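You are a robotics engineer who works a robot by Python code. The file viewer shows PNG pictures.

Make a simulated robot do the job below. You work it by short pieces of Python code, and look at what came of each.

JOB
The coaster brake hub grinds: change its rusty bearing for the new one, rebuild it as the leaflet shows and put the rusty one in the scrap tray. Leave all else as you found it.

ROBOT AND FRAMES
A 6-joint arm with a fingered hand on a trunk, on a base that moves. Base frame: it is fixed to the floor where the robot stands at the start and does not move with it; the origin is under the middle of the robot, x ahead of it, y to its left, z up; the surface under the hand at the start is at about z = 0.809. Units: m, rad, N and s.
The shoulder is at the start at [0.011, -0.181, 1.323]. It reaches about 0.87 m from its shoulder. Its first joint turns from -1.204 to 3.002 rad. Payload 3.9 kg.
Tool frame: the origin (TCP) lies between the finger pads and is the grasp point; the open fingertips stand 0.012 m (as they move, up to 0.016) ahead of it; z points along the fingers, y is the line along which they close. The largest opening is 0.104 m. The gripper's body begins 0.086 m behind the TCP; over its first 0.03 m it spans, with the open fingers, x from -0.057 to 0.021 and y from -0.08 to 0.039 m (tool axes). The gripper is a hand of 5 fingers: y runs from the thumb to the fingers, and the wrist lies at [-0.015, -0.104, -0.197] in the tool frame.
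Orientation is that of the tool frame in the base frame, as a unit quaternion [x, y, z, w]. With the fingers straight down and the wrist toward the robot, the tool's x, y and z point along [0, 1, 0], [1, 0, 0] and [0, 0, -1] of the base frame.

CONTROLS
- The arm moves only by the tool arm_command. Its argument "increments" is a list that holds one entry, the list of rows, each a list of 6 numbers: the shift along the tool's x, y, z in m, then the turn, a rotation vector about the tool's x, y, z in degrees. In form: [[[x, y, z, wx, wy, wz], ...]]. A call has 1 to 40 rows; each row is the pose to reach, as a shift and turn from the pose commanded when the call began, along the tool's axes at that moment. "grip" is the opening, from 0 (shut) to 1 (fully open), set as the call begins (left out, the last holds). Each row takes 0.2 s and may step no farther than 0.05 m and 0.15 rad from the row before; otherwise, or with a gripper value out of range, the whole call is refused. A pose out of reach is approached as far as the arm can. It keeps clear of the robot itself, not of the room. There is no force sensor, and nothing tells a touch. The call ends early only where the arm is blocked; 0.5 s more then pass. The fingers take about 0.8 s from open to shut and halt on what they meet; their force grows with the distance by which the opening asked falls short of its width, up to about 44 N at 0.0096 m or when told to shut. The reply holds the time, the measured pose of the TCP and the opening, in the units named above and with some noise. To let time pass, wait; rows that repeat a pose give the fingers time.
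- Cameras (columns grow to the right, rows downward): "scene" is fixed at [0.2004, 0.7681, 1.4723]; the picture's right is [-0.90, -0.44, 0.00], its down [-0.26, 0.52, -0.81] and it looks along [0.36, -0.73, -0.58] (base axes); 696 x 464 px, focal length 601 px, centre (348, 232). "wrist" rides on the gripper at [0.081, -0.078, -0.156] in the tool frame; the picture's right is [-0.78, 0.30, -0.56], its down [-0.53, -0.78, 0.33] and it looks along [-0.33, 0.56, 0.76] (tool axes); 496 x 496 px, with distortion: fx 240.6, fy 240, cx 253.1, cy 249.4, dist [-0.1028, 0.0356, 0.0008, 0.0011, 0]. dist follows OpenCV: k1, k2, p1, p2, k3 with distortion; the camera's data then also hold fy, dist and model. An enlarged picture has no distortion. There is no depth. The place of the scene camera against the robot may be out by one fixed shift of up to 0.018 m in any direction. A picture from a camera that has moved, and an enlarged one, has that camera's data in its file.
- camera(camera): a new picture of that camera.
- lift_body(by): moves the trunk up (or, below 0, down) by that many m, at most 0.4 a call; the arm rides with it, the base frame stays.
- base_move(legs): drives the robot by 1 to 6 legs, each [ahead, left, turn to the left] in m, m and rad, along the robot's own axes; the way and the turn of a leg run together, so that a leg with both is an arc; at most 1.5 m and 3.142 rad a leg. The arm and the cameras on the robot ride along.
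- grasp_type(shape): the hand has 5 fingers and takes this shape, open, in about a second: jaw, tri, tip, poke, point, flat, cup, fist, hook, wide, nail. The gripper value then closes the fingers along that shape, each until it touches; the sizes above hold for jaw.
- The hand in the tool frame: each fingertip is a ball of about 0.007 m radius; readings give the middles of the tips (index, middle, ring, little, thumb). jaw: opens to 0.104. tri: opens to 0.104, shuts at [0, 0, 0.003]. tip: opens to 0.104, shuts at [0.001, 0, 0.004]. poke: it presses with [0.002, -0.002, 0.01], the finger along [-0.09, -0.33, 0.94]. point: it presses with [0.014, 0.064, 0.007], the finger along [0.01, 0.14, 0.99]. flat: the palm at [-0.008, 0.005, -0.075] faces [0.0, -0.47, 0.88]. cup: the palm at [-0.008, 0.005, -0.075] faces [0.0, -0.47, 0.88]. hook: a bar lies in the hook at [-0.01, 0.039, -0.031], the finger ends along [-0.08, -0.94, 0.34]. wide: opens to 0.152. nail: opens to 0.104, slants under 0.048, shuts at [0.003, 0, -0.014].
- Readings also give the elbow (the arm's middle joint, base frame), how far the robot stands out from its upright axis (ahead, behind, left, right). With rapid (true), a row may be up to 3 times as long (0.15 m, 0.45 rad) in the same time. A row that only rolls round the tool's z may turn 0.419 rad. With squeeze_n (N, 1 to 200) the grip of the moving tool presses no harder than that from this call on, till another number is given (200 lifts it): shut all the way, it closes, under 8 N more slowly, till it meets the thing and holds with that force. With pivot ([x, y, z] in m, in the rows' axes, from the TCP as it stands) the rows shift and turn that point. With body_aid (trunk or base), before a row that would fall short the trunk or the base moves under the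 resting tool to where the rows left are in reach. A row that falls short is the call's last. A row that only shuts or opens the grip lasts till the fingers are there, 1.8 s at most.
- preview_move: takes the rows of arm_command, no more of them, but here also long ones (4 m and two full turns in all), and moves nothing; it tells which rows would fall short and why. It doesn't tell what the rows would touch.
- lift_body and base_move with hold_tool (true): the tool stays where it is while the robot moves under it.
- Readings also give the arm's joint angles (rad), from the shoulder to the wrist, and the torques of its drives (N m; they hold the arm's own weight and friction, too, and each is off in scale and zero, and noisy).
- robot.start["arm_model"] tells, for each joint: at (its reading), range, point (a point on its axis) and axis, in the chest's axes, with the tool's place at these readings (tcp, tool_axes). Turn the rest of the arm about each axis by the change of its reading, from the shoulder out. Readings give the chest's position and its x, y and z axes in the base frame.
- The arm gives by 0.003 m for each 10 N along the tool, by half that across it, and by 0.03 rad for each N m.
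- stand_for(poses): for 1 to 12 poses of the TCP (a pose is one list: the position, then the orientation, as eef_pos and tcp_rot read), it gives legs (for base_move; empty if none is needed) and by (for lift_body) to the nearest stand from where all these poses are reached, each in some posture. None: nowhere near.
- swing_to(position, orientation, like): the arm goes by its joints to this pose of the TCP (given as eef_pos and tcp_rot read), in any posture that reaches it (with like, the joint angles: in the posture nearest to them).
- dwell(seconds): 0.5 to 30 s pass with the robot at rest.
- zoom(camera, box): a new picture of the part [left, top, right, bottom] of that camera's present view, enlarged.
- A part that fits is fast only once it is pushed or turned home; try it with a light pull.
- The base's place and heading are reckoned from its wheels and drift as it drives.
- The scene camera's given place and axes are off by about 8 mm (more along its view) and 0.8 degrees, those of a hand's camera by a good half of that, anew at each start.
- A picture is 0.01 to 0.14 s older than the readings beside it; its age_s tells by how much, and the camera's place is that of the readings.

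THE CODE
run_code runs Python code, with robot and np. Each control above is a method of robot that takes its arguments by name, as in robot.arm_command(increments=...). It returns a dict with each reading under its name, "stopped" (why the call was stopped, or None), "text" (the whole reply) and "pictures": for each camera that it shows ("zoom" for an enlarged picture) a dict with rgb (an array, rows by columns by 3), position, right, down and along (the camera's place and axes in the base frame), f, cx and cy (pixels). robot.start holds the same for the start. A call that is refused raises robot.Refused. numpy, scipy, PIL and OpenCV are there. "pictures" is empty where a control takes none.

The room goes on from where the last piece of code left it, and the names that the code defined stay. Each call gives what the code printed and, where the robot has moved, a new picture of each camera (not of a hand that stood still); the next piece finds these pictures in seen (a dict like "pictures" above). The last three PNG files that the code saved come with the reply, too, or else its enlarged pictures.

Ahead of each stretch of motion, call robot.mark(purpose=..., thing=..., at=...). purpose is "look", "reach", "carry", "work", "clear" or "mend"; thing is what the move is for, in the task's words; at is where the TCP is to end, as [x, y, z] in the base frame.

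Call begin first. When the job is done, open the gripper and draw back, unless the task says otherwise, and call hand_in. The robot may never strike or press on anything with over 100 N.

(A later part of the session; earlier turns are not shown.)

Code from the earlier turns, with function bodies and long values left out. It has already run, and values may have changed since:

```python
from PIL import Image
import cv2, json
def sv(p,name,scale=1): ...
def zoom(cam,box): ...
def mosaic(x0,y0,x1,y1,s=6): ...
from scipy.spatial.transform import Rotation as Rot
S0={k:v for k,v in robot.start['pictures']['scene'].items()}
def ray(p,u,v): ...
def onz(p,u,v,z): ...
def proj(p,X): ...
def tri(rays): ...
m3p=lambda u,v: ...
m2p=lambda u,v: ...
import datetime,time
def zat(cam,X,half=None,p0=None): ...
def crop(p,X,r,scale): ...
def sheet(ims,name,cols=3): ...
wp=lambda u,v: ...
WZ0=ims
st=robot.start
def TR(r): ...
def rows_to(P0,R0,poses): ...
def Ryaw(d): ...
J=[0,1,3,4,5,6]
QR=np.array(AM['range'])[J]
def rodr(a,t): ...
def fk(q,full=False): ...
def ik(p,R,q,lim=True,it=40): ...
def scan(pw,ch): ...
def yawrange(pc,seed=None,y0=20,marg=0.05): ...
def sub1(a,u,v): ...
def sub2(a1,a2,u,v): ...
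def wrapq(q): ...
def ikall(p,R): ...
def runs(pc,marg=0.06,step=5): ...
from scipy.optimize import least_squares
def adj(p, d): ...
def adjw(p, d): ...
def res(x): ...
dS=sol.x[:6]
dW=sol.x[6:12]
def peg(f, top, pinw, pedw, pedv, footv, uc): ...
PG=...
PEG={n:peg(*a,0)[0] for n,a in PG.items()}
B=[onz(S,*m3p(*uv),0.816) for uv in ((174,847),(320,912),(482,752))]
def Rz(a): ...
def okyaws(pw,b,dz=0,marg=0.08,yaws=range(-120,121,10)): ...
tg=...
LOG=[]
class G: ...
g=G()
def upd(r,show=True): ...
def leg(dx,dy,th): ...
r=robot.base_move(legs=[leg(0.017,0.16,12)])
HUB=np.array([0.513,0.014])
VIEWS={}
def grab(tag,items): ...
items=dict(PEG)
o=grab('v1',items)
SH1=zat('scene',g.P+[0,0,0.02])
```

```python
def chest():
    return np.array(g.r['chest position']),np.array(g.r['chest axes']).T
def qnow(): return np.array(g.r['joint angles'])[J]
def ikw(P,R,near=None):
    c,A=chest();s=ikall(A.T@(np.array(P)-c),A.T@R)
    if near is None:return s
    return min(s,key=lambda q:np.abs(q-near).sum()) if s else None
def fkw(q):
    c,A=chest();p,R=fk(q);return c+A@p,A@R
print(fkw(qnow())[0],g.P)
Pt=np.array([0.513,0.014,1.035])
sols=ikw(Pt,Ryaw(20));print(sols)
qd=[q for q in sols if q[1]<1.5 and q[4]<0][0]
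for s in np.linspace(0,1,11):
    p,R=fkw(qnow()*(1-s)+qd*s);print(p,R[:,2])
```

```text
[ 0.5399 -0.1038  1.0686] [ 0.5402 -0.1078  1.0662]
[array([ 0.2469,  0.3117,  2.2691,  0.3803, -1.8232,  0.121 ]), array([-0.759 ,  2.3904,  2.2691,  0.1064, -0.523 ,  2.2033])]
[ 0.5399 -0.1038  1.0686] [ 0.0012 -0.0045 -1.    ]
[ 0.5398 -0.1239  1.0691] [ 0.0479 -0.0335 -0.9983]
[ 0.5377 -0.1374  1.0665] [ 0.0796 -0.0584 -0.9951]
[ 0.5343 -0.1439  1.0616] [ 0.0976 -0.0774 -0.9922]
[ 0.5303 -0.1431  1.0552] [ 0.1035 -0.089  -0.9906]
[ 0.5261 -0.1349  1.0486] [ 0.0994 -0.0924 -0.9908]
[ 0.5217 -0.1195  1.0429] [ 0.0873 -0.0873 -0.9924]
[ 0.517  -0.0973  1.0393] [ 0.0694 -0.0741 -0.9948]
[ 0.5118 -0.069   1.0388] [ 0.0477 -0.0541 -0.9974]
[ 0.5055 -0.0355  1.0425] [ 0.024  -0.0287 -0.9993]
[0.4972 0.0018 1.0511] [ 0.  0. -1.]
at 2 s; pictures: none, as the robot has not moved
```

```python
QD=np.array([0.25,0.35,2.1,0.4,-1.7,0.1])
def ikd(P,R,seed=None):
    c,A=chest();q,e=ik(A.T@(np.array(P)-c),A.T@R,QD if seed is None else seed,it=60)
    return q,e
def yr(P,y0=20,marg=0.05):
    q,e=ikd(P,Ryaw(y0))
    ok=lambda q,e:e<5e-4 and (q>QR[:,0]+marg).all() and (q<QR[:,1]-marg).all() and q[2]>0.35
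    if not ok(q,e):return None,q.round(2)
    res=[]
    for s in(-1,1):
        qq=q;y=y0
        while abs(y)<250:
            q2,e=ikd(P,Ryaw(y+5*s),qq)
            if not ok(q2,e) or np.abs(q2-qq).max()>0.4:break
            qq=q2;y+=5*s
        res.append(y)
    return res,q.round(2)
for k,v in tg.items():print(k,yr(v,{'tray':-30,'trayH':-30,'L3':60,'R4':0}.get(k,20)))
qd,e=ikd(Pt,Ryaw(20));print(qd,e)
for s in np.linspace(0,1,11):
    p,R=fkw(qnow()*(1-s)+qd*s);print(p,R[:,2])
```

```text
hubH ([-70, 90], array([ 0.26,  0.22,  2.18,  0.29, -1.77,  0.04]))
hubT ([-85, 100], array([ 0.13,  0.18,  2.07,  0.24, -1.55, -0.02]))
hubL ([-100, 110], array([ 0.05,  0.15,  1.9 ,  0.21, -1.3 , -0.08]))
tray ([-60, 5], array([ 0.59,  0.49,  0.72,  0.11, -0.79,  0.52]))
trayH ([-75, 20], array([ 0.54,  0.54,  0.94,  0.15, -0.97,  0.53]))
R4 ([-120, 30], array([-0.1 ,  0.99,  1.14,  1.24, -0.61, -0.28]))
R3 ([-135, 55], array([-0.06,  0.94,  1.25,  1.33, -0.75, -0.58]))
r6 (None, array([-1.15,  1.81,  1.41,  1.49,  0.57,  0.24]))
r1H ([-85, 120], array([-0.42,  0.91,  2.19,  0.55, -0.96,  0.42]))
mid ([-70, 105], array([-0.05,  0.7 ,  2.22,  0.6 , -1.38,  0.29]))
L1 ([-85, 105], array([ 0.32, -0.13,  1.37, -0.05, -1.05, -0.12]))
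L3 ([25, 80], array([ 0.67, -0.22,  0.87,  0.28, -1.06, -0.81]))
[ 0.2722  0.2187  2.1837  0.292  -1.7862  0.0401] 9.222705582071218e-05
[ 0.5399 -0.1038  1.0686] [ 0.0012 -0.0045 -1.    ]
[ 0.5426 -0.1269  1.0696] [ 0.0584 -0.0354 -0.9977]
[ 0.5428 -0.1433  1.0665] [ 0.0981 -0.0631 -0.9932]
[ 0.5413 -0.1522  1.0601] [ 0.1212 -0.0851 -0.989 ]
[ 0.5388 -0.1528  1.0515] [ 0.1291 -0.0993 -0.9867]
[ 0.536  -0.1447  1.042 ] [ 0.1243 -0.1042 -0.9868]
[ 0.5329 -0.1279  1.0331] [ 0.1093 -0.0991 -0.9891]
[ 0.5297 -0.1027  1.0265] [ 0.0869 -0.0844 -0.9926]
[ 0.5258 -0.0698  1.0238] [ 0.0597 -0.0614 -0.9963]
[ 0.5205 -0.0304  1.0263] [ 0.03   -0.0324 -0.999 ]
[0.513 0.014 1.035] [-0.0001  0.0001 -1.    ]
at 2 s; pictures: none, as the robot has not moved
```

```python
def q7(q): return [float(q[0]),float(q[1]),0.0,*map(float,q[2:])]
def quat(R): return Rot.from_matrix(R).as_quat().tolist()
Pt=np.array([0.513,0.014,1.025]);qd,e=ikd(Pt,Ryaw(20))
r=robot.swing_to(position=Pt.tolist(),orientation=quat(Ryaw(20)),like=q7(qd))
g.P,g.R=Pt,Ryaw(20);upd(r)
r=robot.grasp_type(shape='tri');upd(r);print(r['text'])
```

```text
t 6.5 stop None pos [0.5136 0.0128 1.0235] err mm [ 0.6 -1.2 -1.5] rot err [0.23 0.12 0.04] w 0.1039 q [0.255, 0.202, 0.0, 2.171, 0.274, -1.759, 0.026] tq [7.05, 4.38, -0.46, 6.31, -0.55, 0.93, -0.09]
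t 7.4 stop None pos [0.514  0.0138 1.0234] err mm [ 1.  -0.2 -1.6] rot err [0.16 0.03 0.04] w 0.102 q [0.253, 0.199, 0.0, 2.171, 0.271, -1.759, 0.024] tq [7.73, 4.49, -0.45, 6.0, -0.48, 0.96, -0.1]
time_s: 7.4
eef_pos: [0.514, 0.0138, 1.0234]
tcp_rot: [0.573, 0.819, 0.001, -0.001]
gripper_width: 0.102
shape: tri
fingertips: [[0.0081, 0.058, 0.0032], [-0.0091, 0.0582, 0.0043], [-0.0255, -0.0064, -0.0517], [-0.0359, -0.0089, -0.0552], [0.0003, -0.059, 0.0027]]
joint angles: [0.253, 0.199, 0.0, 2.171, 0.271, -1.759, 0.024]
joint torques: [7.73, 4.49, -0.45, 6.0, -0.48, 0.96, -0.1]
elbow: [0.1849, -0.0543, 1.0175]
trunk travel left (down, up): [-0.425, 0.032]
robot x, y, heading: [0.0148, 0.1616, 0.215]
stands out: [0.533, 0.314, 0.284, 0.322]
chest position: [-0.0116, 0.153, 1.322]
chest axes: [[0.977, 0.2131, -0.0039], [-0.2131, 0.977, 0.0024], [0.0044, -0.0015, 1.0]]
at 7 s; pictures: scene, wrist
```

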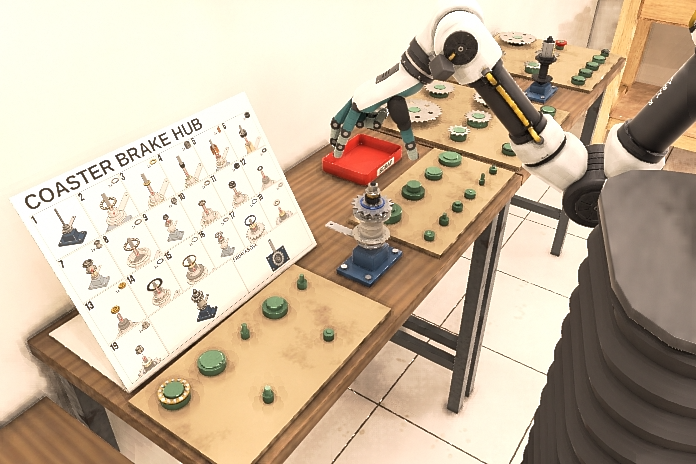

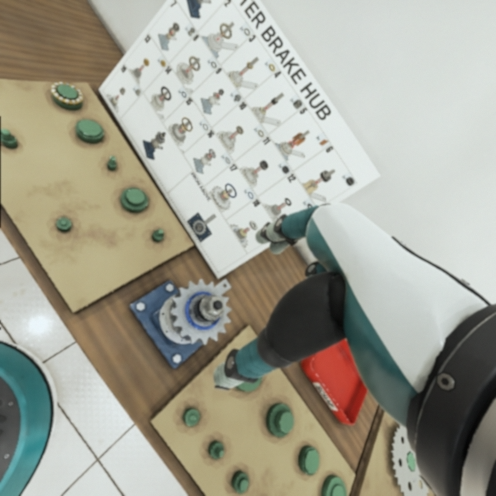

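```python
from scipy.spatial import ConvexHull
o=grab('v2',items);print(list(o))
SZ={n:zat('scene',PEG[n],p0=S0) for n in PEG}
SZ['hub']=zat('scene',np.r_[HUB,0.935],p0=S0);SZ['base']=zat('scene',np.r_[HUB,0.84],p0=S0)
SH2=zat('scene',g.P+[0,0,0.0],p0=S0)
DIM={n:list(peg(*a,0)[1:3])+[0.819,PEG[n][2]] for n,a in PG.items()}  # pin d, ped d, ped z, top z
DIM['R1']=[0.029,0.052,0.826,0.831]
TH=np.linspace(0,2*np.pi,48,endpoint=False);CIR=np.c_[np.cos(TH),np.sin(TH),0*TH]
def circ(c,d,z):return CIR*d/2+[c[0],c[1],z]
def hulls(p,c,dm,zb=0.809):
    a=proj(p,np.r_[circ(c,dm[1],zb),circ(c,dm[1],dm[2])]);b=proj(p,np.r_[circ(c,dm[0],dm[2]),circ(c,dm[0],dm[3]-0.001),circ(c,dm[0]-0.002,dm[3])])
    return [ConvexHull(a),ConvexHull(b)]
def sd(hs,x):return np.min([(x@h.equations[:,:2].T+h.equations[:,2]).max(1) for h in hs],0)
def gcont(p,uv):
    im=cv2.GaussianBlur(p['rgb'].astype(np.float32),(0,0),0.6);im=cv2.resize(im,None,fx=3,fy=3,interpolation=cv2.INTER_LINEAR)
    gr=im[...,1]-im[...,0]
    m=((gr>2)&(im[...,1]>im[...,2]*1.02)).astype(np.uint8)
    m=cv2.morphologyEx(m,cv2.MORPH_OPEN,np.ones((7,7),np.uint8))
    cs,_=cv2.findContours(m,cv2.RETR_EXTERNAL,cv2.CHAIN_APPROX_NONE)
    cs=[c for c in cs if len(c)>100]
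    c=max(cs,key=lambda c:cv2.pointPolygonTest(c,(float(uv[0]*3),float(uv[1]*3)),True))[:,0,:]
    c=(c+0.5)/3
    H,W=p['rgb'].shape[:2];c=c[(c[:,0]>3)&(c[:,0]<W-3)&(c[:,1]>3)&(c[:,1]<H-3)]
    return c[np.linspace(0,len(c)-1,60).astype(int)]
OBS=[]
def addobs(tag,n,p,pc):
    OBS.append(dict(tag=tag,n=n,p=p,c=gcont(p,proj(pc,[*PEG[n][:2],0.816])[0])))
for n in PEG:
    if n not in('R1','L5'):addobs('S',n,SZ[n],adj(SZ[n],dS))
for n,k in dict(R1=0,R2=1,R3=2,R4=3,r3=4,r4=5,r5=6,r6=6).items():addobs('v0',n,WZ0[k],adjw(WZ0[k],dW))
for tag,skip in(('v1',['R2']),('v2',['R1'])):
    for n,p in VIEWS[tag]['z'].items():
        if n in PEG and n not in skip and n!='L5':addobs(tag,n,p,adjw(p,dW))
def show_obs(obs,camf,name,cols=8):
    ims=[]
    for ob in obs:
        pc=camf(ob);im=ob['p']['rgb'].copy();im=cv2.resize(im,None,fx=2,fy=2)
        for h in hulls(pc,PEG[ob['n']],DIM[ob['n']]):cv2.polylines(im,[(h.points[h.vertices]*2-0.5).round().astype(np.int32)],True,(255,0,0),1)
        for x in ob['c']:cv2.circle(im,tuple((x*2-0.5).round().astype(int).tolist()),2,(0,0,255),-1)
        u,v=ob['c'].mean(0)*2;rr=int(np.abs(ob['c']*2-[u,v]).max()*1.3)
        im=cv2.resize(cv2.getRectSubPix(im,(2*rr,2*rr),(float(u),float(v))),(240,240),interpolation=cv2.INTER_AREA)
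        cv2.putText(im,ob['tag']+ob['n'],(2,16),0,0.6,(0,0,0),2);ims.append(im)
    sheet(ims,name,cols)
show_obs(OBS,lambda ob:adj(ob['p'],dS) if ob['tag']=='S' else adjw(ob['p'],dW),'s1.png')
sheet([o['hub'],o['base'],o['L5']],'s2.png');sv(SH2,'s3.png',2)
```

```text
['R2', 'R3', 'r1', 'r2', 'r3', 'L1', 'L2', 'L3', 'L4', 'L5', 'l1', 'l2', 'R1', 'hub', 'base']
at 7 s; pictures: s1.png, s2.png, s3.png
```

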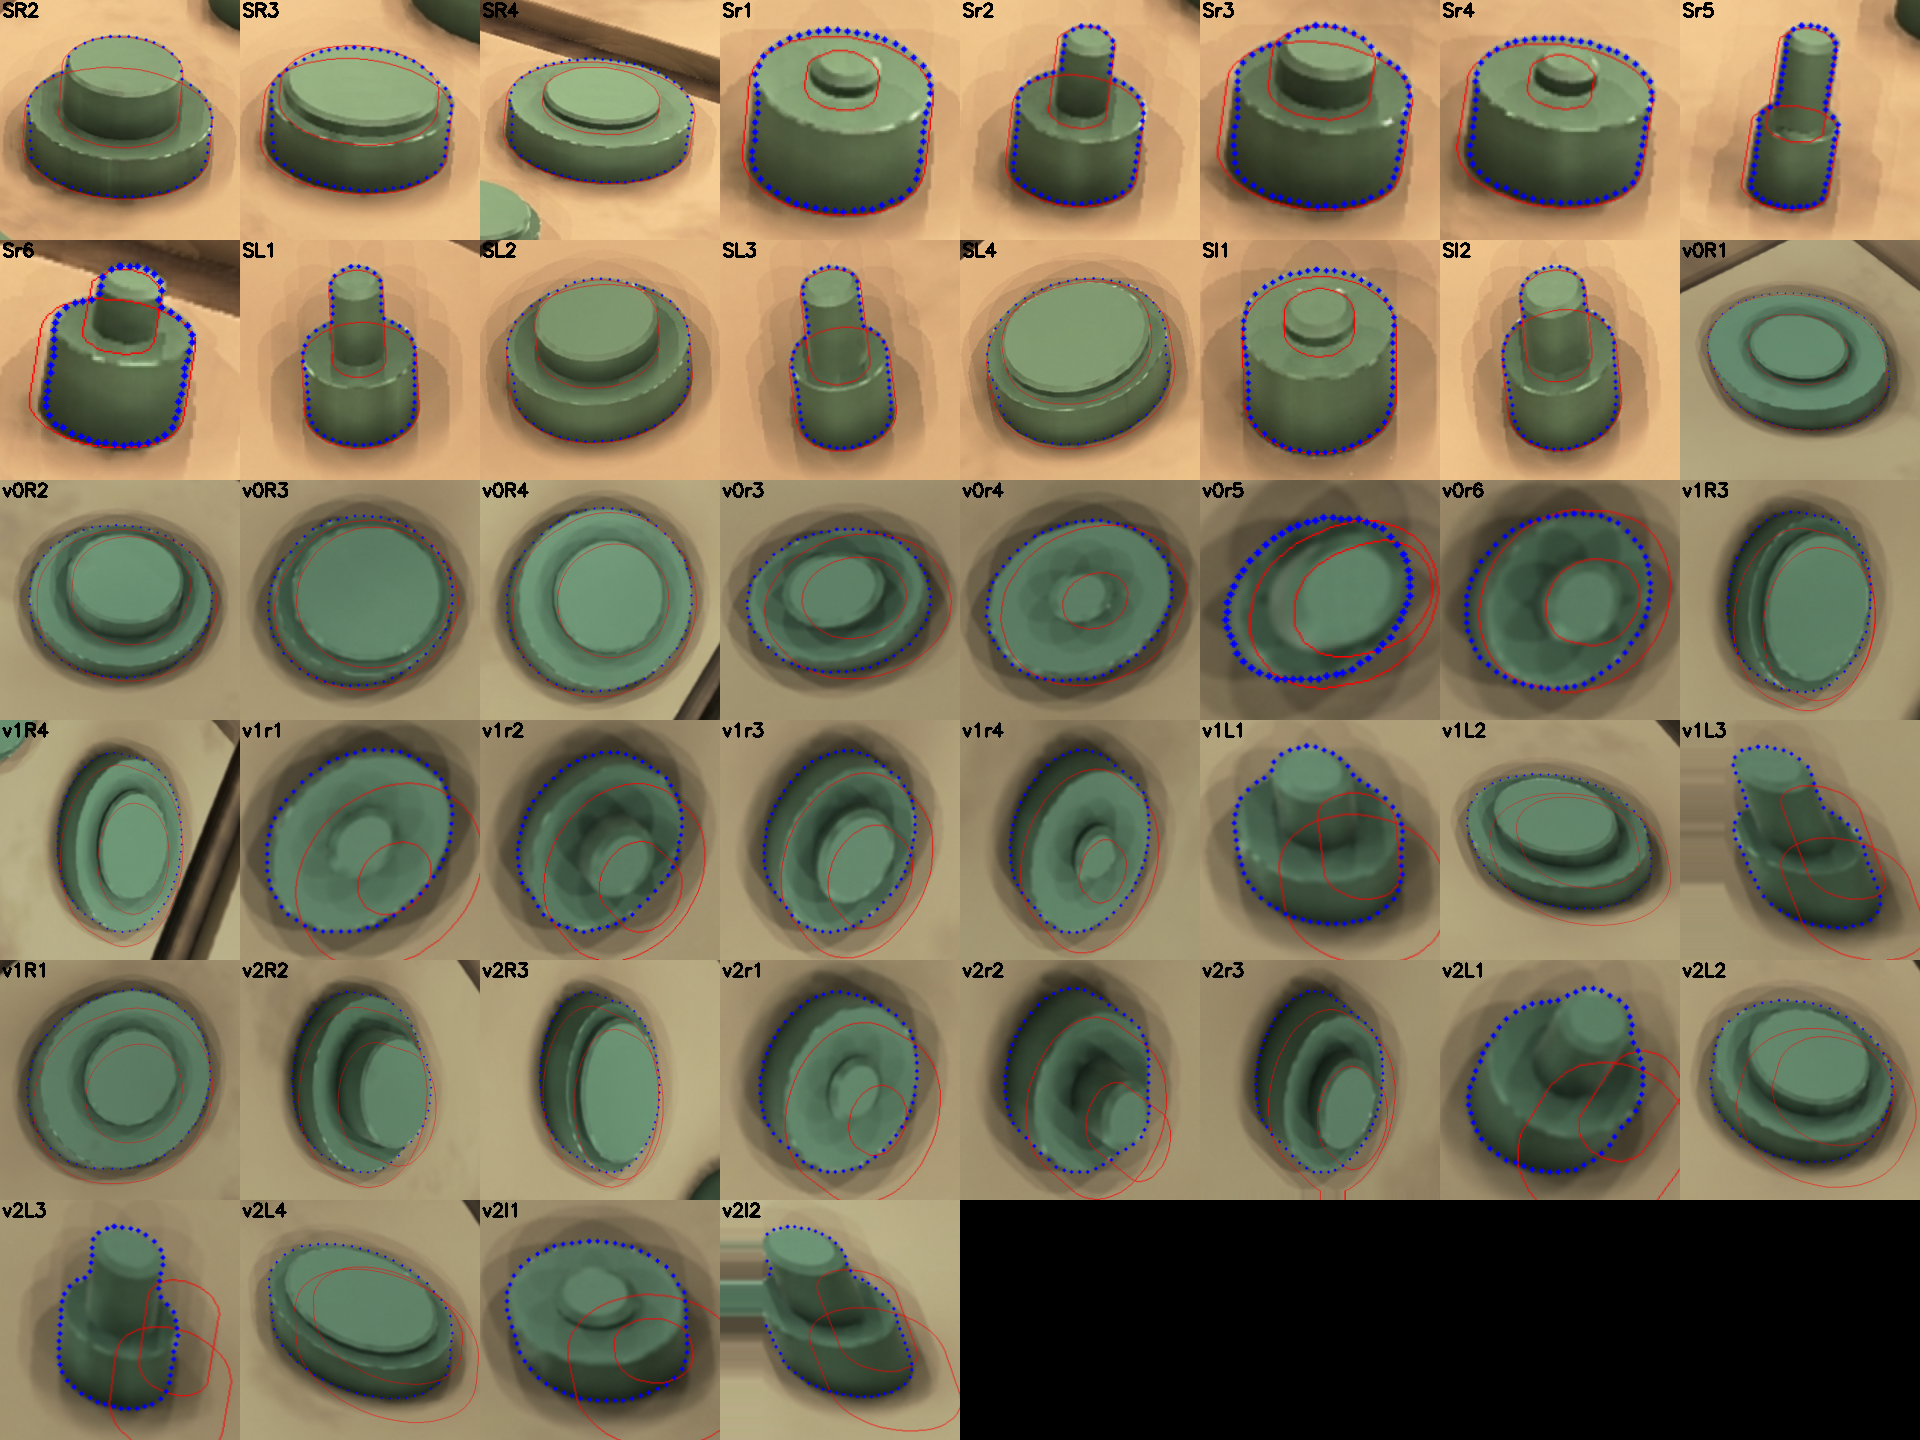

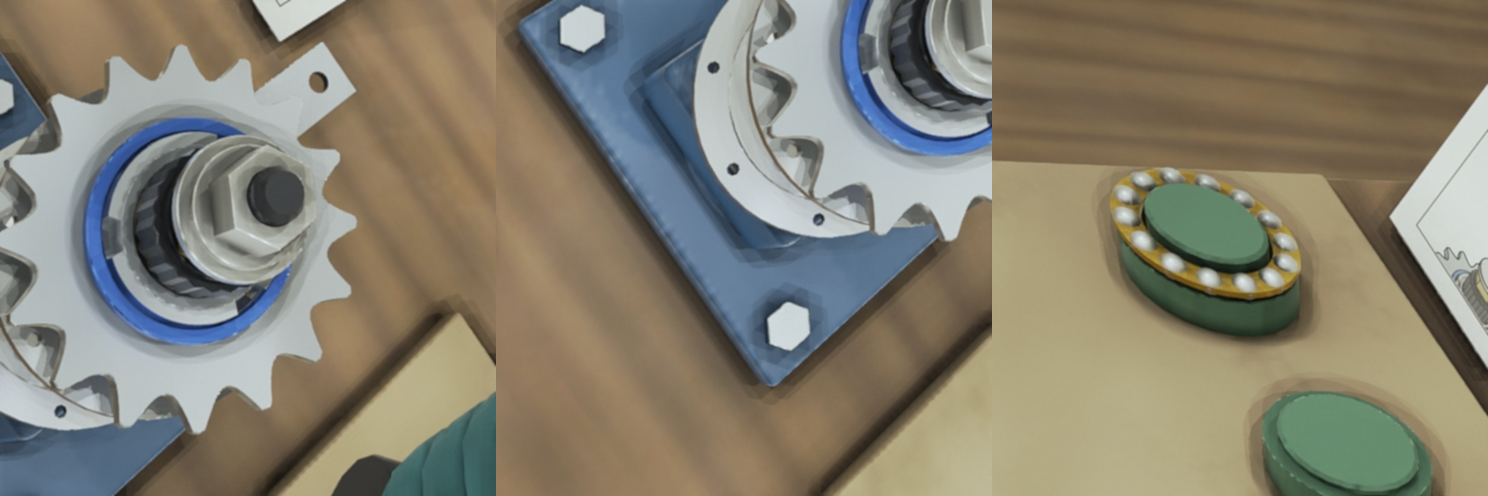

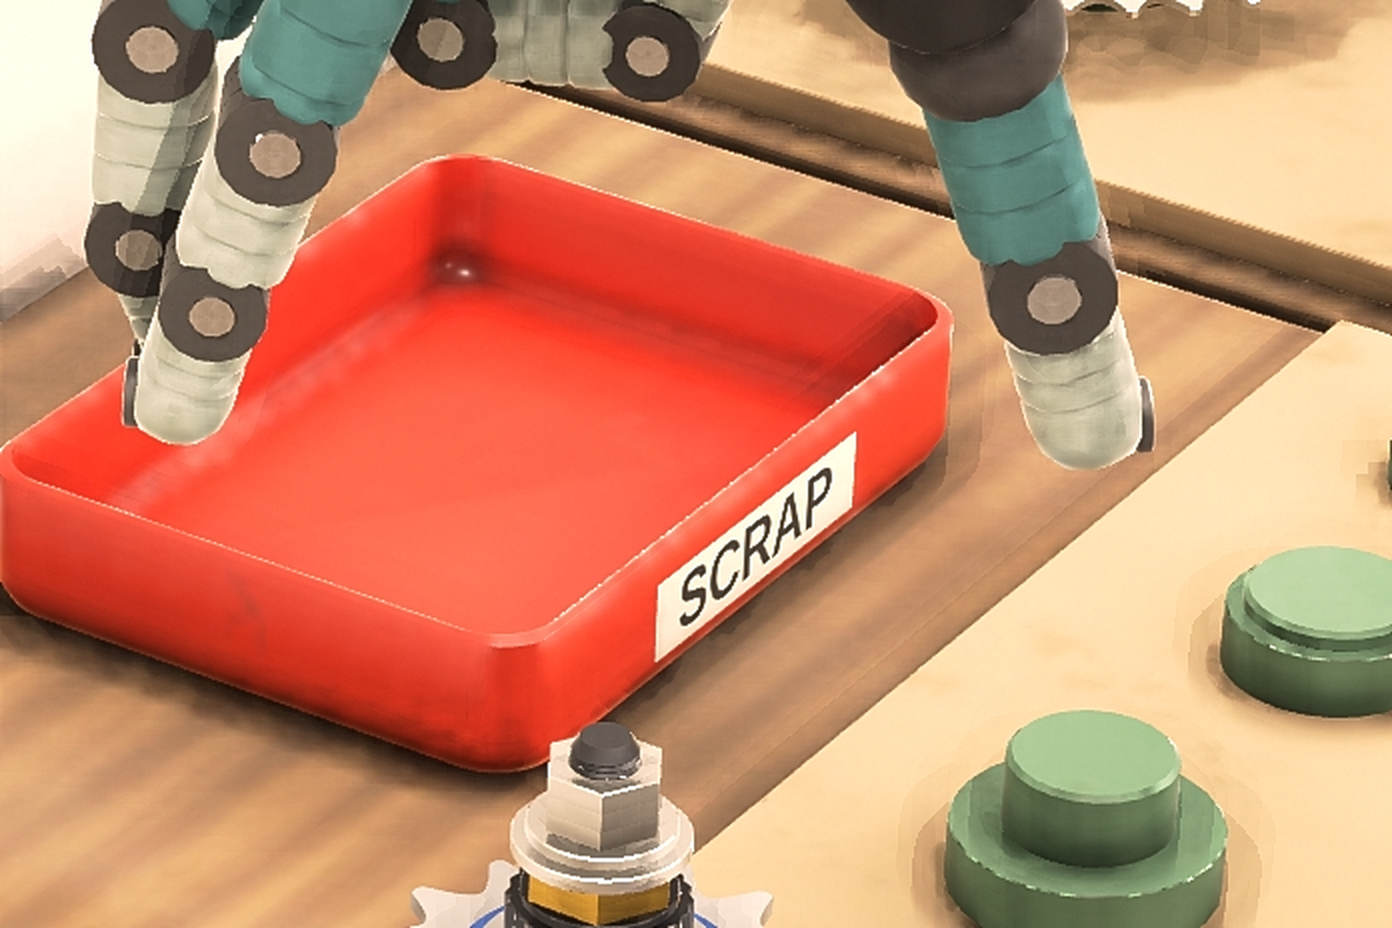

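```python
def tipsw(r):
    P,R=TR(r);return P+np.array(r['fingertips'])@R.T
k=1984/1932
PO=[('axle','S',SH2,(605/2,738/2)),('axle','v1',VIEWS['v1']['z']['hub'],(608/2.5,460/2.5)),('axle','v2',VIEWS['v2']['z']['hub'],(279,194)),
('bFL','S',S0,m3p(320,912)),('bFR','S',S0,m3p(482,752)),('bFL','v2',VIEWS['v2']['z']['base'],(87,28)),('bFR','v2',VIEWS['v2']['z']['base'],(293,326)),('bFL','v1',VIEWS['v1']['z']['base'],(52*k,56*k)),('bFR','v1',VIEWS['v1']['z']['base'],(300*k,310*k))]
PTS={'axle':np.r_[HUB,0.97],'bFL':B[1],'bFR':B[2]}
FO=[('S',SH1,tipsw(VIEWS['v1']['r'])[[0,4]],np.array([[222,513],[1046,582]])/2),('S',SH2,tipsw(VIEWS['v2']['r'])[[0,4]],np.array([[188,390],[1086,415]])/2)]
def planar(p,d,c=(0,0,0)):
    q=dict(p);R=Rot.from_rotvec([0,0,d[2]]).as_matrix();c=np.array(c)
    q['position']=R@(np.array(p['position'])-c)+c+[d[0],d[1],0]
    for k in('right','down','along'):q[k]=R@np.array(p[k])
    return q
CAL=dict(dS=dS.copy(),dW=dW.copy(),b0=np.zeros(3),zb=0.809,vn={})
def camf(tag,p,C=None):
    C=C or CAL
    if tag=='S':return adj(p,C['dS'])
    q=adjw(p,C['dW'])
    if tag in C['vn']:q=adj(q,C['vn'][tag])
    if tag=='v0':q=planar(q,C['b0'])
    return q
def bundle(nfev=25):
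    tags=sorted({o['tag'] for o in OBS}-{'S'});pn=sorted({o['n'] for o in OBS});pt=list(PTS)
    x0=np.r_[CAL['dS'],CAL['dW'],CAL['b0'],CAL['zb'],np.concatenate([CAL['vn'].get(t,np.zeros(6)) for t in tags]),np.concatenate([[*PEG[n][:2],*DIM[n]] for n in pn]),np.concatenate([PTS[n] for n in pt])]
    def un(x):
        C=dict(dS=x[:6],dW=x[6:12],b0=x[12:15],zb=x[15],vn={t:x[16+6*i:22+6*i] for i,t in enumerate(tags)});i0=16+6*len(tags)
        pg={n:x[i0+6*i:i0+6*i+6] for i,n in enumerate(pn)};i0+=6*len(pn)
        return C,pg,{n:x[i0+3*i:i0+3*i+3] for i,n in enumerate(pt)}
    cache={}
    def res(x):
        C,pg,P3=un(x)
        r=[C['dS'][:3]/0.013,C['dS'][3:]/0.014,C['dW'][:3]/0.004,C['dW'][3:]/0.007,C['b0']/[0.005,0.005,0.01],[(C['zb']-0.809)/0.002]]
        for t in tags:r.append(C['vn'][t]/np.r_[[0.0003]*3,[0.001]*3])
        for n in pn:
            d=DIM0[n];r.append([(pg[n][2]-d[0])/0.001,((pg[n][5]-pg[n][4])-(d[3]-d[2]))/0.002])
        for i,o in enumerate(OBS):
            key=(i,(C['dS'] if o['tag']=='S' else np.r_[C['dW'],C['vn'][o['tag']],C['b0']]).tobytes(),pg[o['n']].tobytes(),C['zb'])
            if key not in cache:cache[key]=sd(hulls(camf(o['tag'],o['p'],C),pg[o['n']],pg[o['n']][2:],C['zb']),o['c'])/2.5
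            r.append(cache[key])
        for n,t,p,uv in PO:r.append((proj(camf(t,p,C),P3[n])[0]-uv)/(0.15 if p is S0 else 0.9))
        for t,p,X,uv in FO:r.append(((proj(camf(t,p,C),X)-uv)/2.5).ravel())
        return np.concatenate(r)
    s=least_squares(res,x0,x_scale=0.001,max_nfev=nfev,diff_step=None,loss='soft_l1',f_scale=2)
    C,pg,P3=un(s.x);CAL.update(C);PTS.update(P3)
    for n in pn:PEG[n]=np.r_[pg[n][:2],pg[n][5]];DIM[n]=list(pg[n][2:])
    cov=np.linalg.pinv(s.jac.T@s.jac);sg=np.sqrt(np.diag(cov))
    print('cost',s.cost,len(s.fun));print(CAL);print('sig',sg[:16],'axle sig',sg[-3*len(pt):][:3]);print(PTS);print(s.fun[-(len(PO)*2+4*len(FO)):].round(1))
    for n in pn:print(n,PEG[n],(np.array(DIM[n])*1e3).round(1))
DIM0={n:list(v) for n,v in DIM.items()}
t=time.time();bundle();print(time.time()-t)
```

```text
cost 156.60846636871113 2732
{'dS': array([-0.0202,  0.0194,  0.0038,  0.0013,  0.0081,  0.0071]), 'dW': array([ 0.0016,  0.0001,  0.0043,  0.0101, -0.0057,  0.012 ]), 'b0': array([ 0.001 , -0.0002,  0.0042]), 'zb': np.float64(0.8068818441078818), 'vn': {'v0': array([ 0.    , -0.    , -0.0004,  0.0003,  0.0001,  0.    ]), 'v1': array([-0.0003, -0.0001,  0.0001, -0.0002, -0.0006, -0.0001]), 'v2': array([0.0003, 0.0001, 0.0002, 0.0002, 0.0003, 0.    ])}}
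sig [0.0037 0.0028 0.0018 0.0008 0.0013 0.0037 0.0014 0.0015 0.0019 0.0024 0.0018 0.0029 0.0013 0.0014 0.0014 0.0016] axle sig [0.0012 0.0023 0.0014]
{'axle': array([0.5143, 0.0163, 0.9676]), 'bFL': array([0.4961, 0.0647, 0.8109]), 'bFR': array([ 0.4836, -0.0249,  0.8112])}
[ 0.8  1.8 -1.   0.8  3.5 -1.2 -0.1 -0.1  0.3  0.1 -0.2 -0.1  0.4 -0.4  0.1  0.2 -0.2  0.2  1.3  0.   1.1 -0.1 -0.8  0.6 -1.5 -0. ]
L1 [0.5868 0.1335 0.8325] [  7.7  17.  818.  832.5]
L2 [0.5965 0.2033 0.8258] [ 26.9  40.8 818.  825.8]
L3 [0.6061 0.2731 0.8325] [  7.8  13.2 818.1 832.5]
L4 [0.6158 0.343  0.8231] [ 32.4  39.7 818.4 823.1]
R1 [ 0.5409 -0.1243  0.829 ] [ 29.   53.4 824.  829. ]
R2 [ 0.5271 -0.2238  0.832 ] [ 30.2  48.1 817.7 832. ]
R3 [ 0.5146 -0.3133  0.8215] [ 32.9  38.8 817.7 821.5]
R4 [ 0.5036 -0.393   0.8221] [ 32.4  52.2 817.8 822.1]
l1 [0.4917 0.2178 0.8218] [  7.5  16.6 818.1 821.8]
l2 [0.5109 0.3574 0.831 ] [  8.5  14.8 818.2 831. ]
r1 [ 0.4436 -0.0937  0.8206] [  8.   20.2 817.5 820.6]
r2 [ 0.4354 -0.1523  0.8303] [  7.4  19.1 817.6 830.3]
r3 [ 0.4273 -0.2109  0.8232] [ 12.3  22.  817.9 823.2]
r4 [ 0.4192 -0.2696  0.8212] [  8.2  23.2 817.6 821.2]
r5 [ 0.411  -0.3285  0.832 ] [  6.9  11.7 817.2 832. ]
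r6 [ 0.4028 -0.3873  0.8249] [  7.6  17.1 817.2 824.9]
13.8053560256958
at 7 s; pictures: none, as the robot has not moved
```

```python
def sph(p,c,r=0.007):
    d=c-p['position'];L=np.linalg.norm(d);d/=L
    a=np.cross(d,[0.3,0.2,1]);a/=np.linalg.norm(a);b=np.cross(d,a)
    return c-d*r*r/L+r*np.sqrt(1-r*r/L/L)*(np.outer(np.cos(TH),a)+np.outer(np.sin(TH),b))
def draw(p,curves,col=(255,0,0)):
    p=dict(p);im=p['rgb'].copy()
    for c in curves:
        cv2.polylines(im,[((proj(p,c)-0.5)*8).round().astype(np.int32)],True,col,1,cv2.LINE_AA,3)
    p['rgb']=im;return p
def up(p,s):
    q=dict(p);q['rgb']=cv2.resize(p['rgb'],None,fx=s,fy=s,interpolation=cv2.INTER_CUBIC)
    for k in('f','cx','cy','fy'):
        if k in q:q[k]=p[k]*s
    return q
def wz(X,half=41.3):
    p0=robot.camera(camera='wrist')['pictures']['wrist'];u,v=proj(camf('w',p0),X)[0]
    u=min(max(u,half),496-half);v=min(max(v,half),496-half)
    return zoom('wrist',[float(u-half),float(v-half),float(u+half),float(v+half)])
def sz(X,half=38.6):
    u,v=proj(camf('S',S0),X)[0];hw=half*1.5
    u=min(max(u,hw),696-hw);v=min(max(v,half),464-half)
    return zoom('scene',[float(u-hw),float(v-half),float(u+hw),float(v+half)])
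T=tipsw(g.r);WT2=[wz(T[4]),wz(T[0])]
ims=[]
for p in WT2:
    p=up(camf('w',p),2);ims.append(draw(p,[sph(p,t) for t in T]))
sheet(ims,'s1.png')
HUB=PTS['axle'][:2].copy()
p=up(camf('S',SZ['hub']),3)
def ruler(p,c,z0,z1,d=0):
    im=p['rgb'].copy()
    for z in np.arange(z0,z1+1e-6,0.005):
        u,v=proj(p,[c[0],c[1],z])[0]
        cv2.line(im,(int(u-8),int(v)),(int(u+8),int(v)),(255,0,0),1);cv2.putText(im,'%d'%round(z*1000),(int(u+10),int(v+4)),0,0.45,(255,0,0),1)
    q=dict(p);q['rgb']=im;return q
q=ruler(p,HUB,0.88,0.97)
Image.fromarray(q['rgb'][:,500:1600]).save('s2.png')
```

```text
at 7 s; pictures: s1.png, s2.png
```

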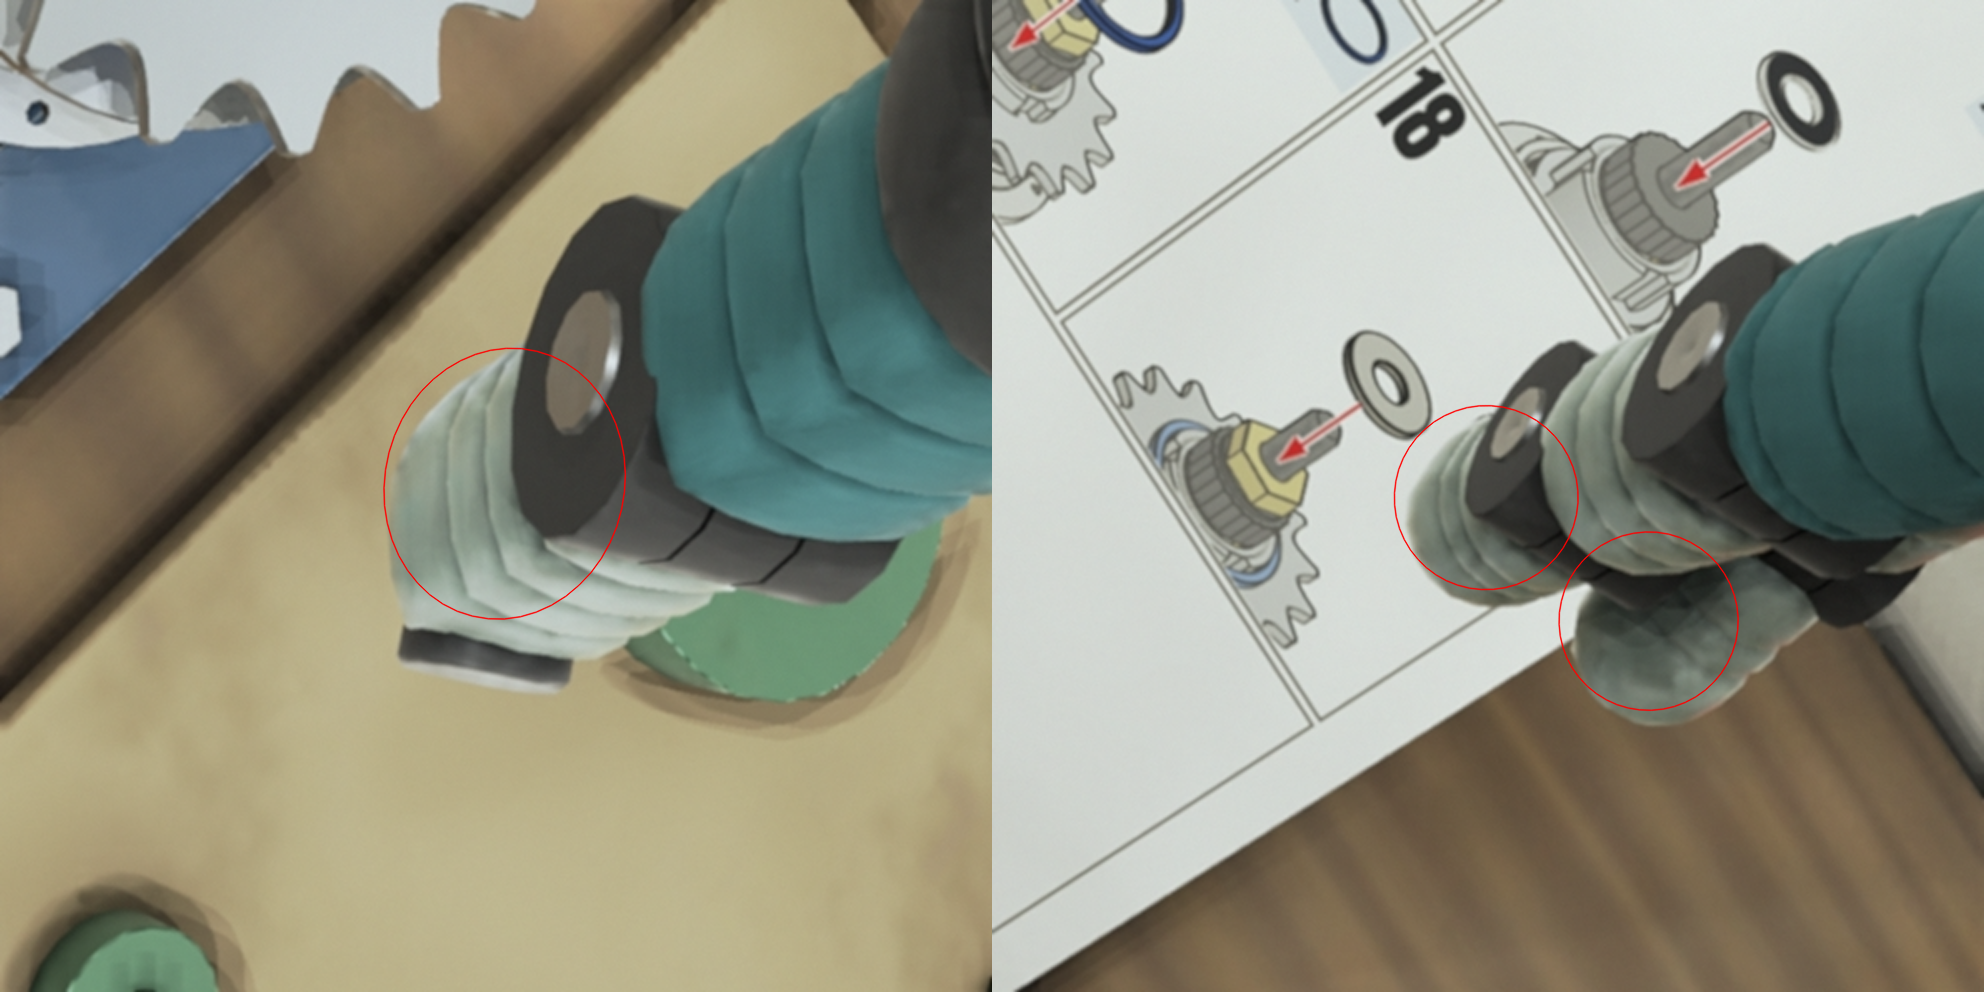

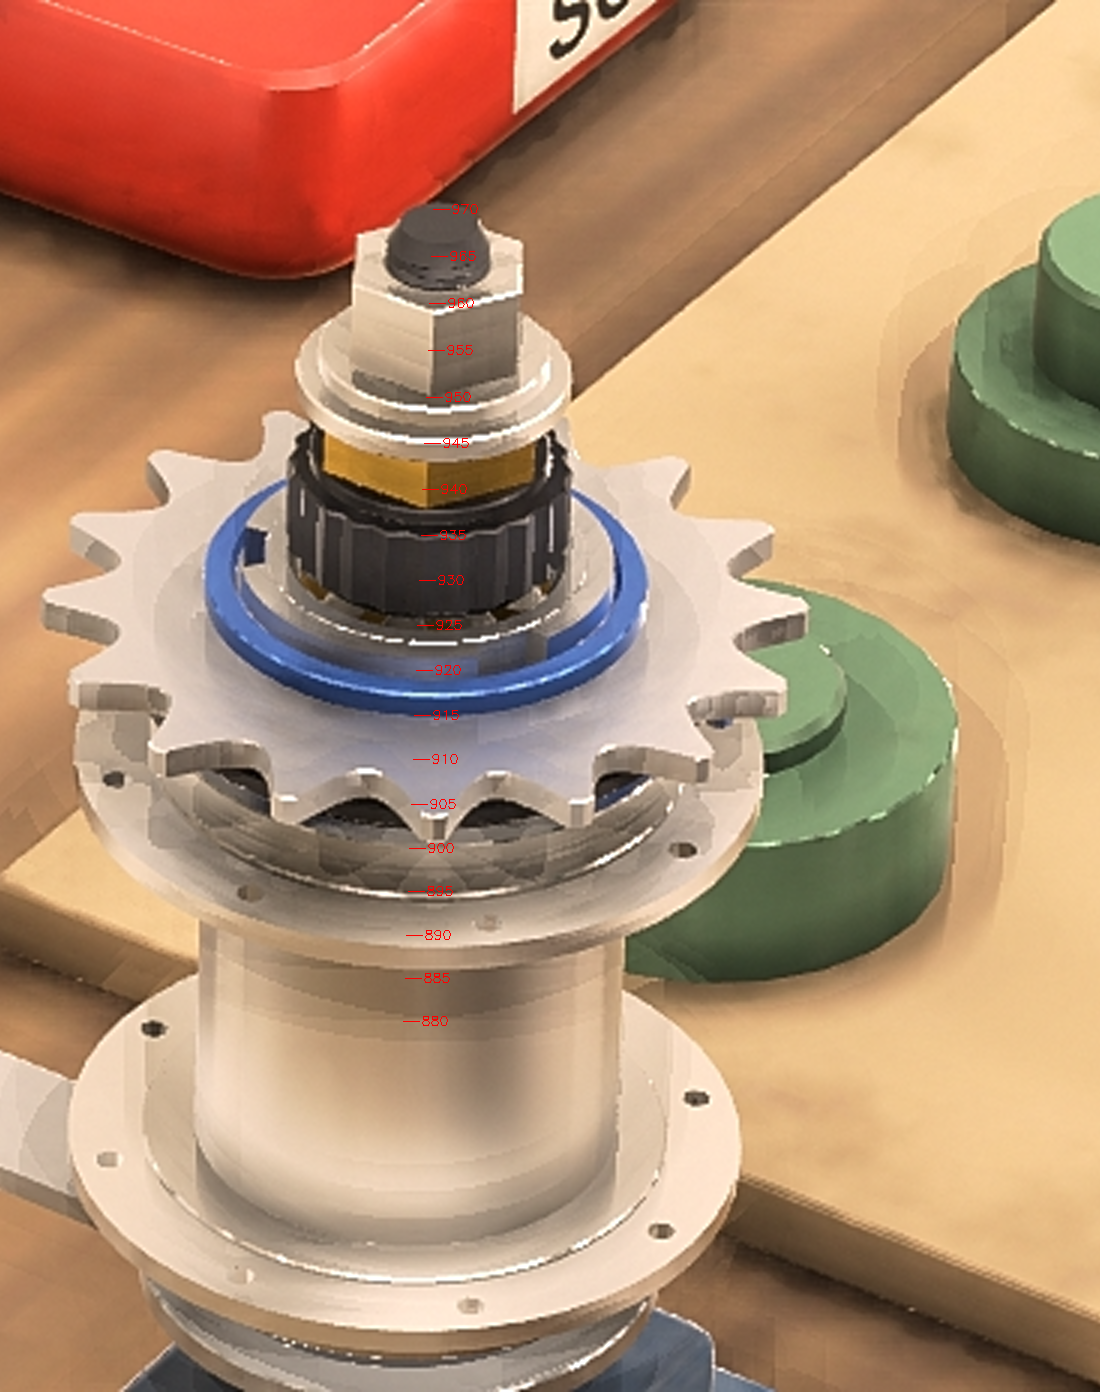

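```python
FO+=[('v2',WT2[1],T[[0,1]],np.array([[507,512],[669,635]])/2),('v2',WT2[0],T[[4]],np.array([[513,495]])/2)]
bundle();HUB=PTS['axle'][:2].copy()
from scipy.spatial.transform import Slerp
def send(poses,grip=None,show=True,**kw):
    # poses: absolute commanded poses
    r=None
    for i in range(0,len(poses),40):
        ch=poses[i:i+40];a=dict(kw)
        if grip is not None and i==0:a['grip']=float(grip);g.grip=grip
        r=robot.arm_command(increments=[rows_to(g.P,g.R,ch)],**a)
        g.P,g.R=np.array(ch[-1][0],float),ch[-1][1]
        upd(r,show)
        if r['stopped']:print('STOPPED',r['text']);break
    return r
def yawof(R):return np.degrees(np.arctan2(R[1,1],R[0,1]))
def plan(wps,v=0.04,w=7.5,acc=0.012,blend=0.025,vend=0.004,v0=0.004,start=None):
    # wps: (x,y,z,yaw[,vmax on the leg to it]); rounded corners, eased speed; steps per row
    s=start if start is not None else np.r_[g.P,yawof(g.R)]
    K=v/w;W=[np.array(s,float)]+[np.array(x[:4],float) for x in wps];V=[x[4] if len(x)>4 else v for x in wps]
    sc=np.array([1,1,1,K]);W=[x*sc for x in W]
    L=lambda d:max(np.linalg.norm(d[:3]),abs(d[3]))
    pts=[W[0]];vs=[V[0]]
    def line(b,vv):
        a=pts[-1];n=max(1,int(L(b-a)/0.0005))
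        for k in range(1,n+1):pts.append(a+(b-a)*k/n);vs.append(vv)
    for i in range(1,len(W)):
        if i==len(W)-1:line(W[i],V[i-1]);break
        a,b,c=W[i-1],W[i],W[i+1];la,lc=L(b-a),L(c-b);rr=min(blend,la*0.5,lc*0.5)
        if rr<1e-5:line(b,V[i-1]);continue
        p0=b+(a-b)*rr/la;p2=b+(c-b)*rr/lc;line(p0,V[i-1])
        n=max(2,int(2*rr/0.0005))
        for k in range(1,n+1):
            t=k/n;pts.append((1-t)**2*p0+2*t*(1-t)*b+t*t*p2);vs.append(V[i-1] if t<0.5 else V[i])
    pts=np.array(pts);ds=np.array([L(d) for d in np.diff(pts,axis=0)]);vs=np.array(vs,float)
    vs[0]=min(vs[0],v0);vs[-1]=min(vs[-1],vend)
    for i in range(1,len(vs)):vs[i]=min(vs[i],np.sqrt(vs[i-1]**2+2*acc*ds[i-1]))
    for i in range(len(vs)-2,-1,-1):vs[i]=min(vs[i],np.sqrt(vs[i+1]**2+2*acc*ds[i]))
    tt=np.r_[0,np.cumsum(ds*2/(vs[1:]+vs[:-1]))];n=max(1,int(np.ceil(tt[-1]-1e-6)))
    ts=np.linspace(0,tt[-1],n+1)[1:]
    o=np.stack([np.interp(ts,tt,pts[:,k]) for k in range(4)],1)/sc
    return [(x[:3],Ryaw(x[3])) for x in o]
def check(poses):
    bad=[]
    r=robot.preview_move(increments=[rows_to(g.P,g.R,poses[:40])])
    return r.get('would fall short')
def go(wps,grip=None,pre=True,sq=None,show=True,**kw):
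    ps=plan(wps,**kw)
    if pre:
        c=check(ps)
        if c and 'row' in str(c)[:6]:print('PREVIEW',c);raise RuntimeError('short')
    return send(ps,grip,show,**({'squeeze_n':sq} if sq else {}))
def hold(grip=None,sq=None,n=1,show=True):
    return send([(g.P,g.R)]*n,grip,show,**({'squeeze_n':sq} if sq else {}))
ps=plan([(*HUB,0.99,-40),(*HUB,0.9675,-40)]);print(len(ps),check(ps))
for y in (-85,-70,95):print(y,robot.preview_move(increments=[rows_to(g.P,g.R,[(np.r_[HUB,0.966],Ryaw(20)),(np.r_[HUB,0.966],Ryaw(y))])])['text'][:200])
```

```text
cost 157.7040867163806 2738
{'dS': array([-0.0222,  0.0187,  0.0038,  0.0015,  0.0082,  0.0096]), 'dW': array([ 0.0008, -0.0005,  0.0037,  0.0112, -0.0067,  0.0102]), 'b0': array([ 0.0015, -0.0001,  0.0043]), 'zb': np.float64(0.8076018748389386), 'vn': {'v0': array([ 0.    , -0.    , -0.0005,  0.0003,  0.0001,  0.    ]), 'v1': array([-0.0003, -0.    ,  0.0001, -0.0001, -0.0006, -0.    ]), 'v2': array([0.0003, 0.    , 0.0003, 0.0001, 0.0003, 0.    ])}}
sig [0.0024 0.0023 0.0015 0.0007 0.0013 0.0026 0.0004 0.0005 0.0006 0.0019 0.0016 0.0021 0.0011 0.0013 0.0014 0.0009] axle sig [0.0004 0.0003 0.0006]
{'axle': array([0.5137, 0.0175, 0.9682]), 'bFL': array([0.4954, 0.0658, 0.8116]), 'bFR': array([ 0.4832, -0.0237,  0.8119])}
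[ 0.2  0.2  0.7  1.8 -1.   0.8  3.6 -1.1 -0.2 -0.1  0.2  0.1 -0.1 -0.1  0.4 -0.3  0.   0.2 -0.2  0.2  1.7 -0.3  1.4 -0.3 -0.9  0.2 -1.6 -0.2 -0.5  0.2 -0.7
  0.2  0.5 -0.3]
L1 [0.5858 0.1347 0.8332] [  7.6  17.  818.7 833.2]
L2 [0.5953 0.2044 0.8265] [ 26.9  40.8 818.7 826.5]
L3 [0.6048 0.2742 0.8332] [  7.8  13.2 818.8 833.2]
L4 [0.6143 0.344  0.8238] [ 32.4  39.6 819.  823.8]
R1 [ 0.5406 -0.1229  0.8297] [ 29.   53.3 824.7 829.7]
R2 [ 0.527  -0.2222  0.8327] [ 30.1  48.1 818.4 832.7]
R3 [ 0.5148 -0.3117  0.8222] [ 32.9  38.8 818.5 822.2]
R4 [ 0.504  -0.3913  0.8228] [ 32.4  52.1 818.5 822.8]
l1 [0.4906 0.2186 0.8225] [  7.5  16.6 818.8 822.5]
l2 [0.5096 0.3581 0.8317] [  8.5  14.8 818.9 831.7]
r1 [ 0.4434 -0.0925  0.8214] [  8.   20.2 818.2 821.4]
r2 [ 0.4354 -0.1511  0.831 ] [  7.4  19.1 818.3 831. ]
r3 [ 0.4274 -0.2096  0.8239] [ 12.3  22.  818.6 823.9]
r4 [ 0.4195 -0.2683  0.8219] [  8.2  23.1 818.3 821.9]
r5 [ 0.4114 -0.3271  0.8327] [  6.9  11.7 817.9 832.7]
r6 [ 0.4034 -0.3859  0.8256] [  7.6  17.1 817.9 825.6]
12 row 8, 9, 10, 11, 12 (row 8: the arm would meet the robot's body; short by 0.002 m and 0.052 rad; another posture of the arm reaches the last pose; with body_aid the robot looks for a place from which the rows are in reach)
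-85 would fall short: row 2 (row 2: the arm would meet the robot's body; short by 0.0 m and 1.065 rad; no clear posture reaches the last pose from here; it does with the base 0.0 m ahead and 0.1 to the le
-70 would fall short: row 2 (row 2: the arm would meet the robot's body; short by 0.0 m and 0.803 rad; no clear posture reaches the last pose from here; it does with the base 0.071 m ahead and 0.071 to th
95 every row is in reach
fingertips at the last pose, as now bent (base frame): [[0.501, 0.075, 0.963], [0.518, 0.077, 0.962], [0.539, 0.013, 1.018], [0.55, 0.012, 1.021], [0.519, -0.041, 0.964]]
at 7 s; pictures: scene, wrist
```

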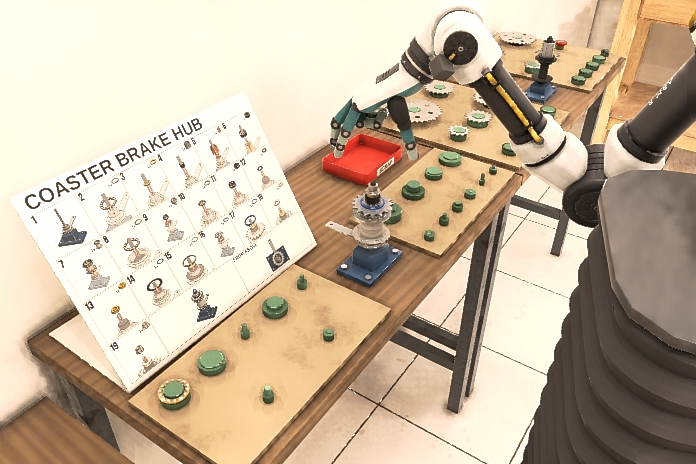

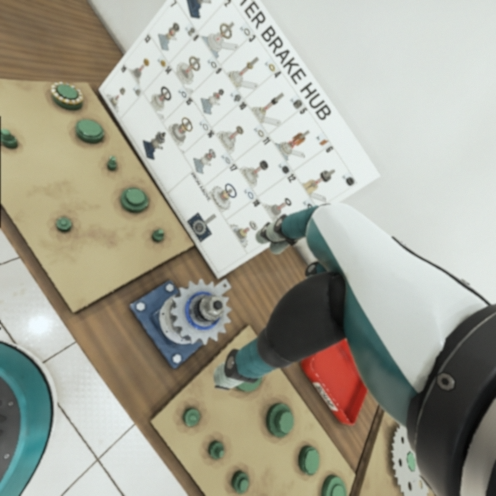

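```python
def look(X,name='s1.png',curves=[],tips=True,sh=26,wh=41.3,sc=2):
    a=sz(X);b=wz(X,wh);g.la,g.lb=a,b
    T=tipsw(g.r);out=[]
    for t,p in(('S',a),('w',b)):
        p=camf(t,p)
        p=crop(p,X,165,3) if t=='S' else up(p,2)
        cs=list(curves)+([sph(p,x) for x in T[[0,1,4] if g.r['shape']=='tri' else [0,4]]] if tips else [])
        out.append(draw(p,cs))
    g.views=out
    sheet(out,name)
robot.mark(purpose='reach',thing='axle nut',at=[*HUB,0.967])
r=go([(*HUB,0.985,20),(*HUB,0.9675,20,0.01)],grip=0.3)
print(r['fingertips'])
look(np.r_[HUB,0.96],curves=[circ(HUB,0.0075,0.9682),circ(HUB,0.024,0.9545)])
```

```text
t 9.6 stop None pos [0.5146 0.0157 0.9652] err mm [ 0.9 -1.8 -2.3] rot err [0.16 0.03 0.04] w 0.0317 q [0.154, 0.161, 0.0, 2.082, 0.223, -1.578, -0.028] tq [7.09, 3.74, -0.26, 6.89, -0.61, 0.82, -0.08]
[[0.0092, 0.0221, 0.0035], [-0.0091, 0.0229, 0.0037], [-0.0249, -0.0072, -0.0562], [-0.0357, -0.008, -0.0616], [0.0002, -0.023, 0.002]]
at 10 s; pictures: scene, wrist, s1.png
```

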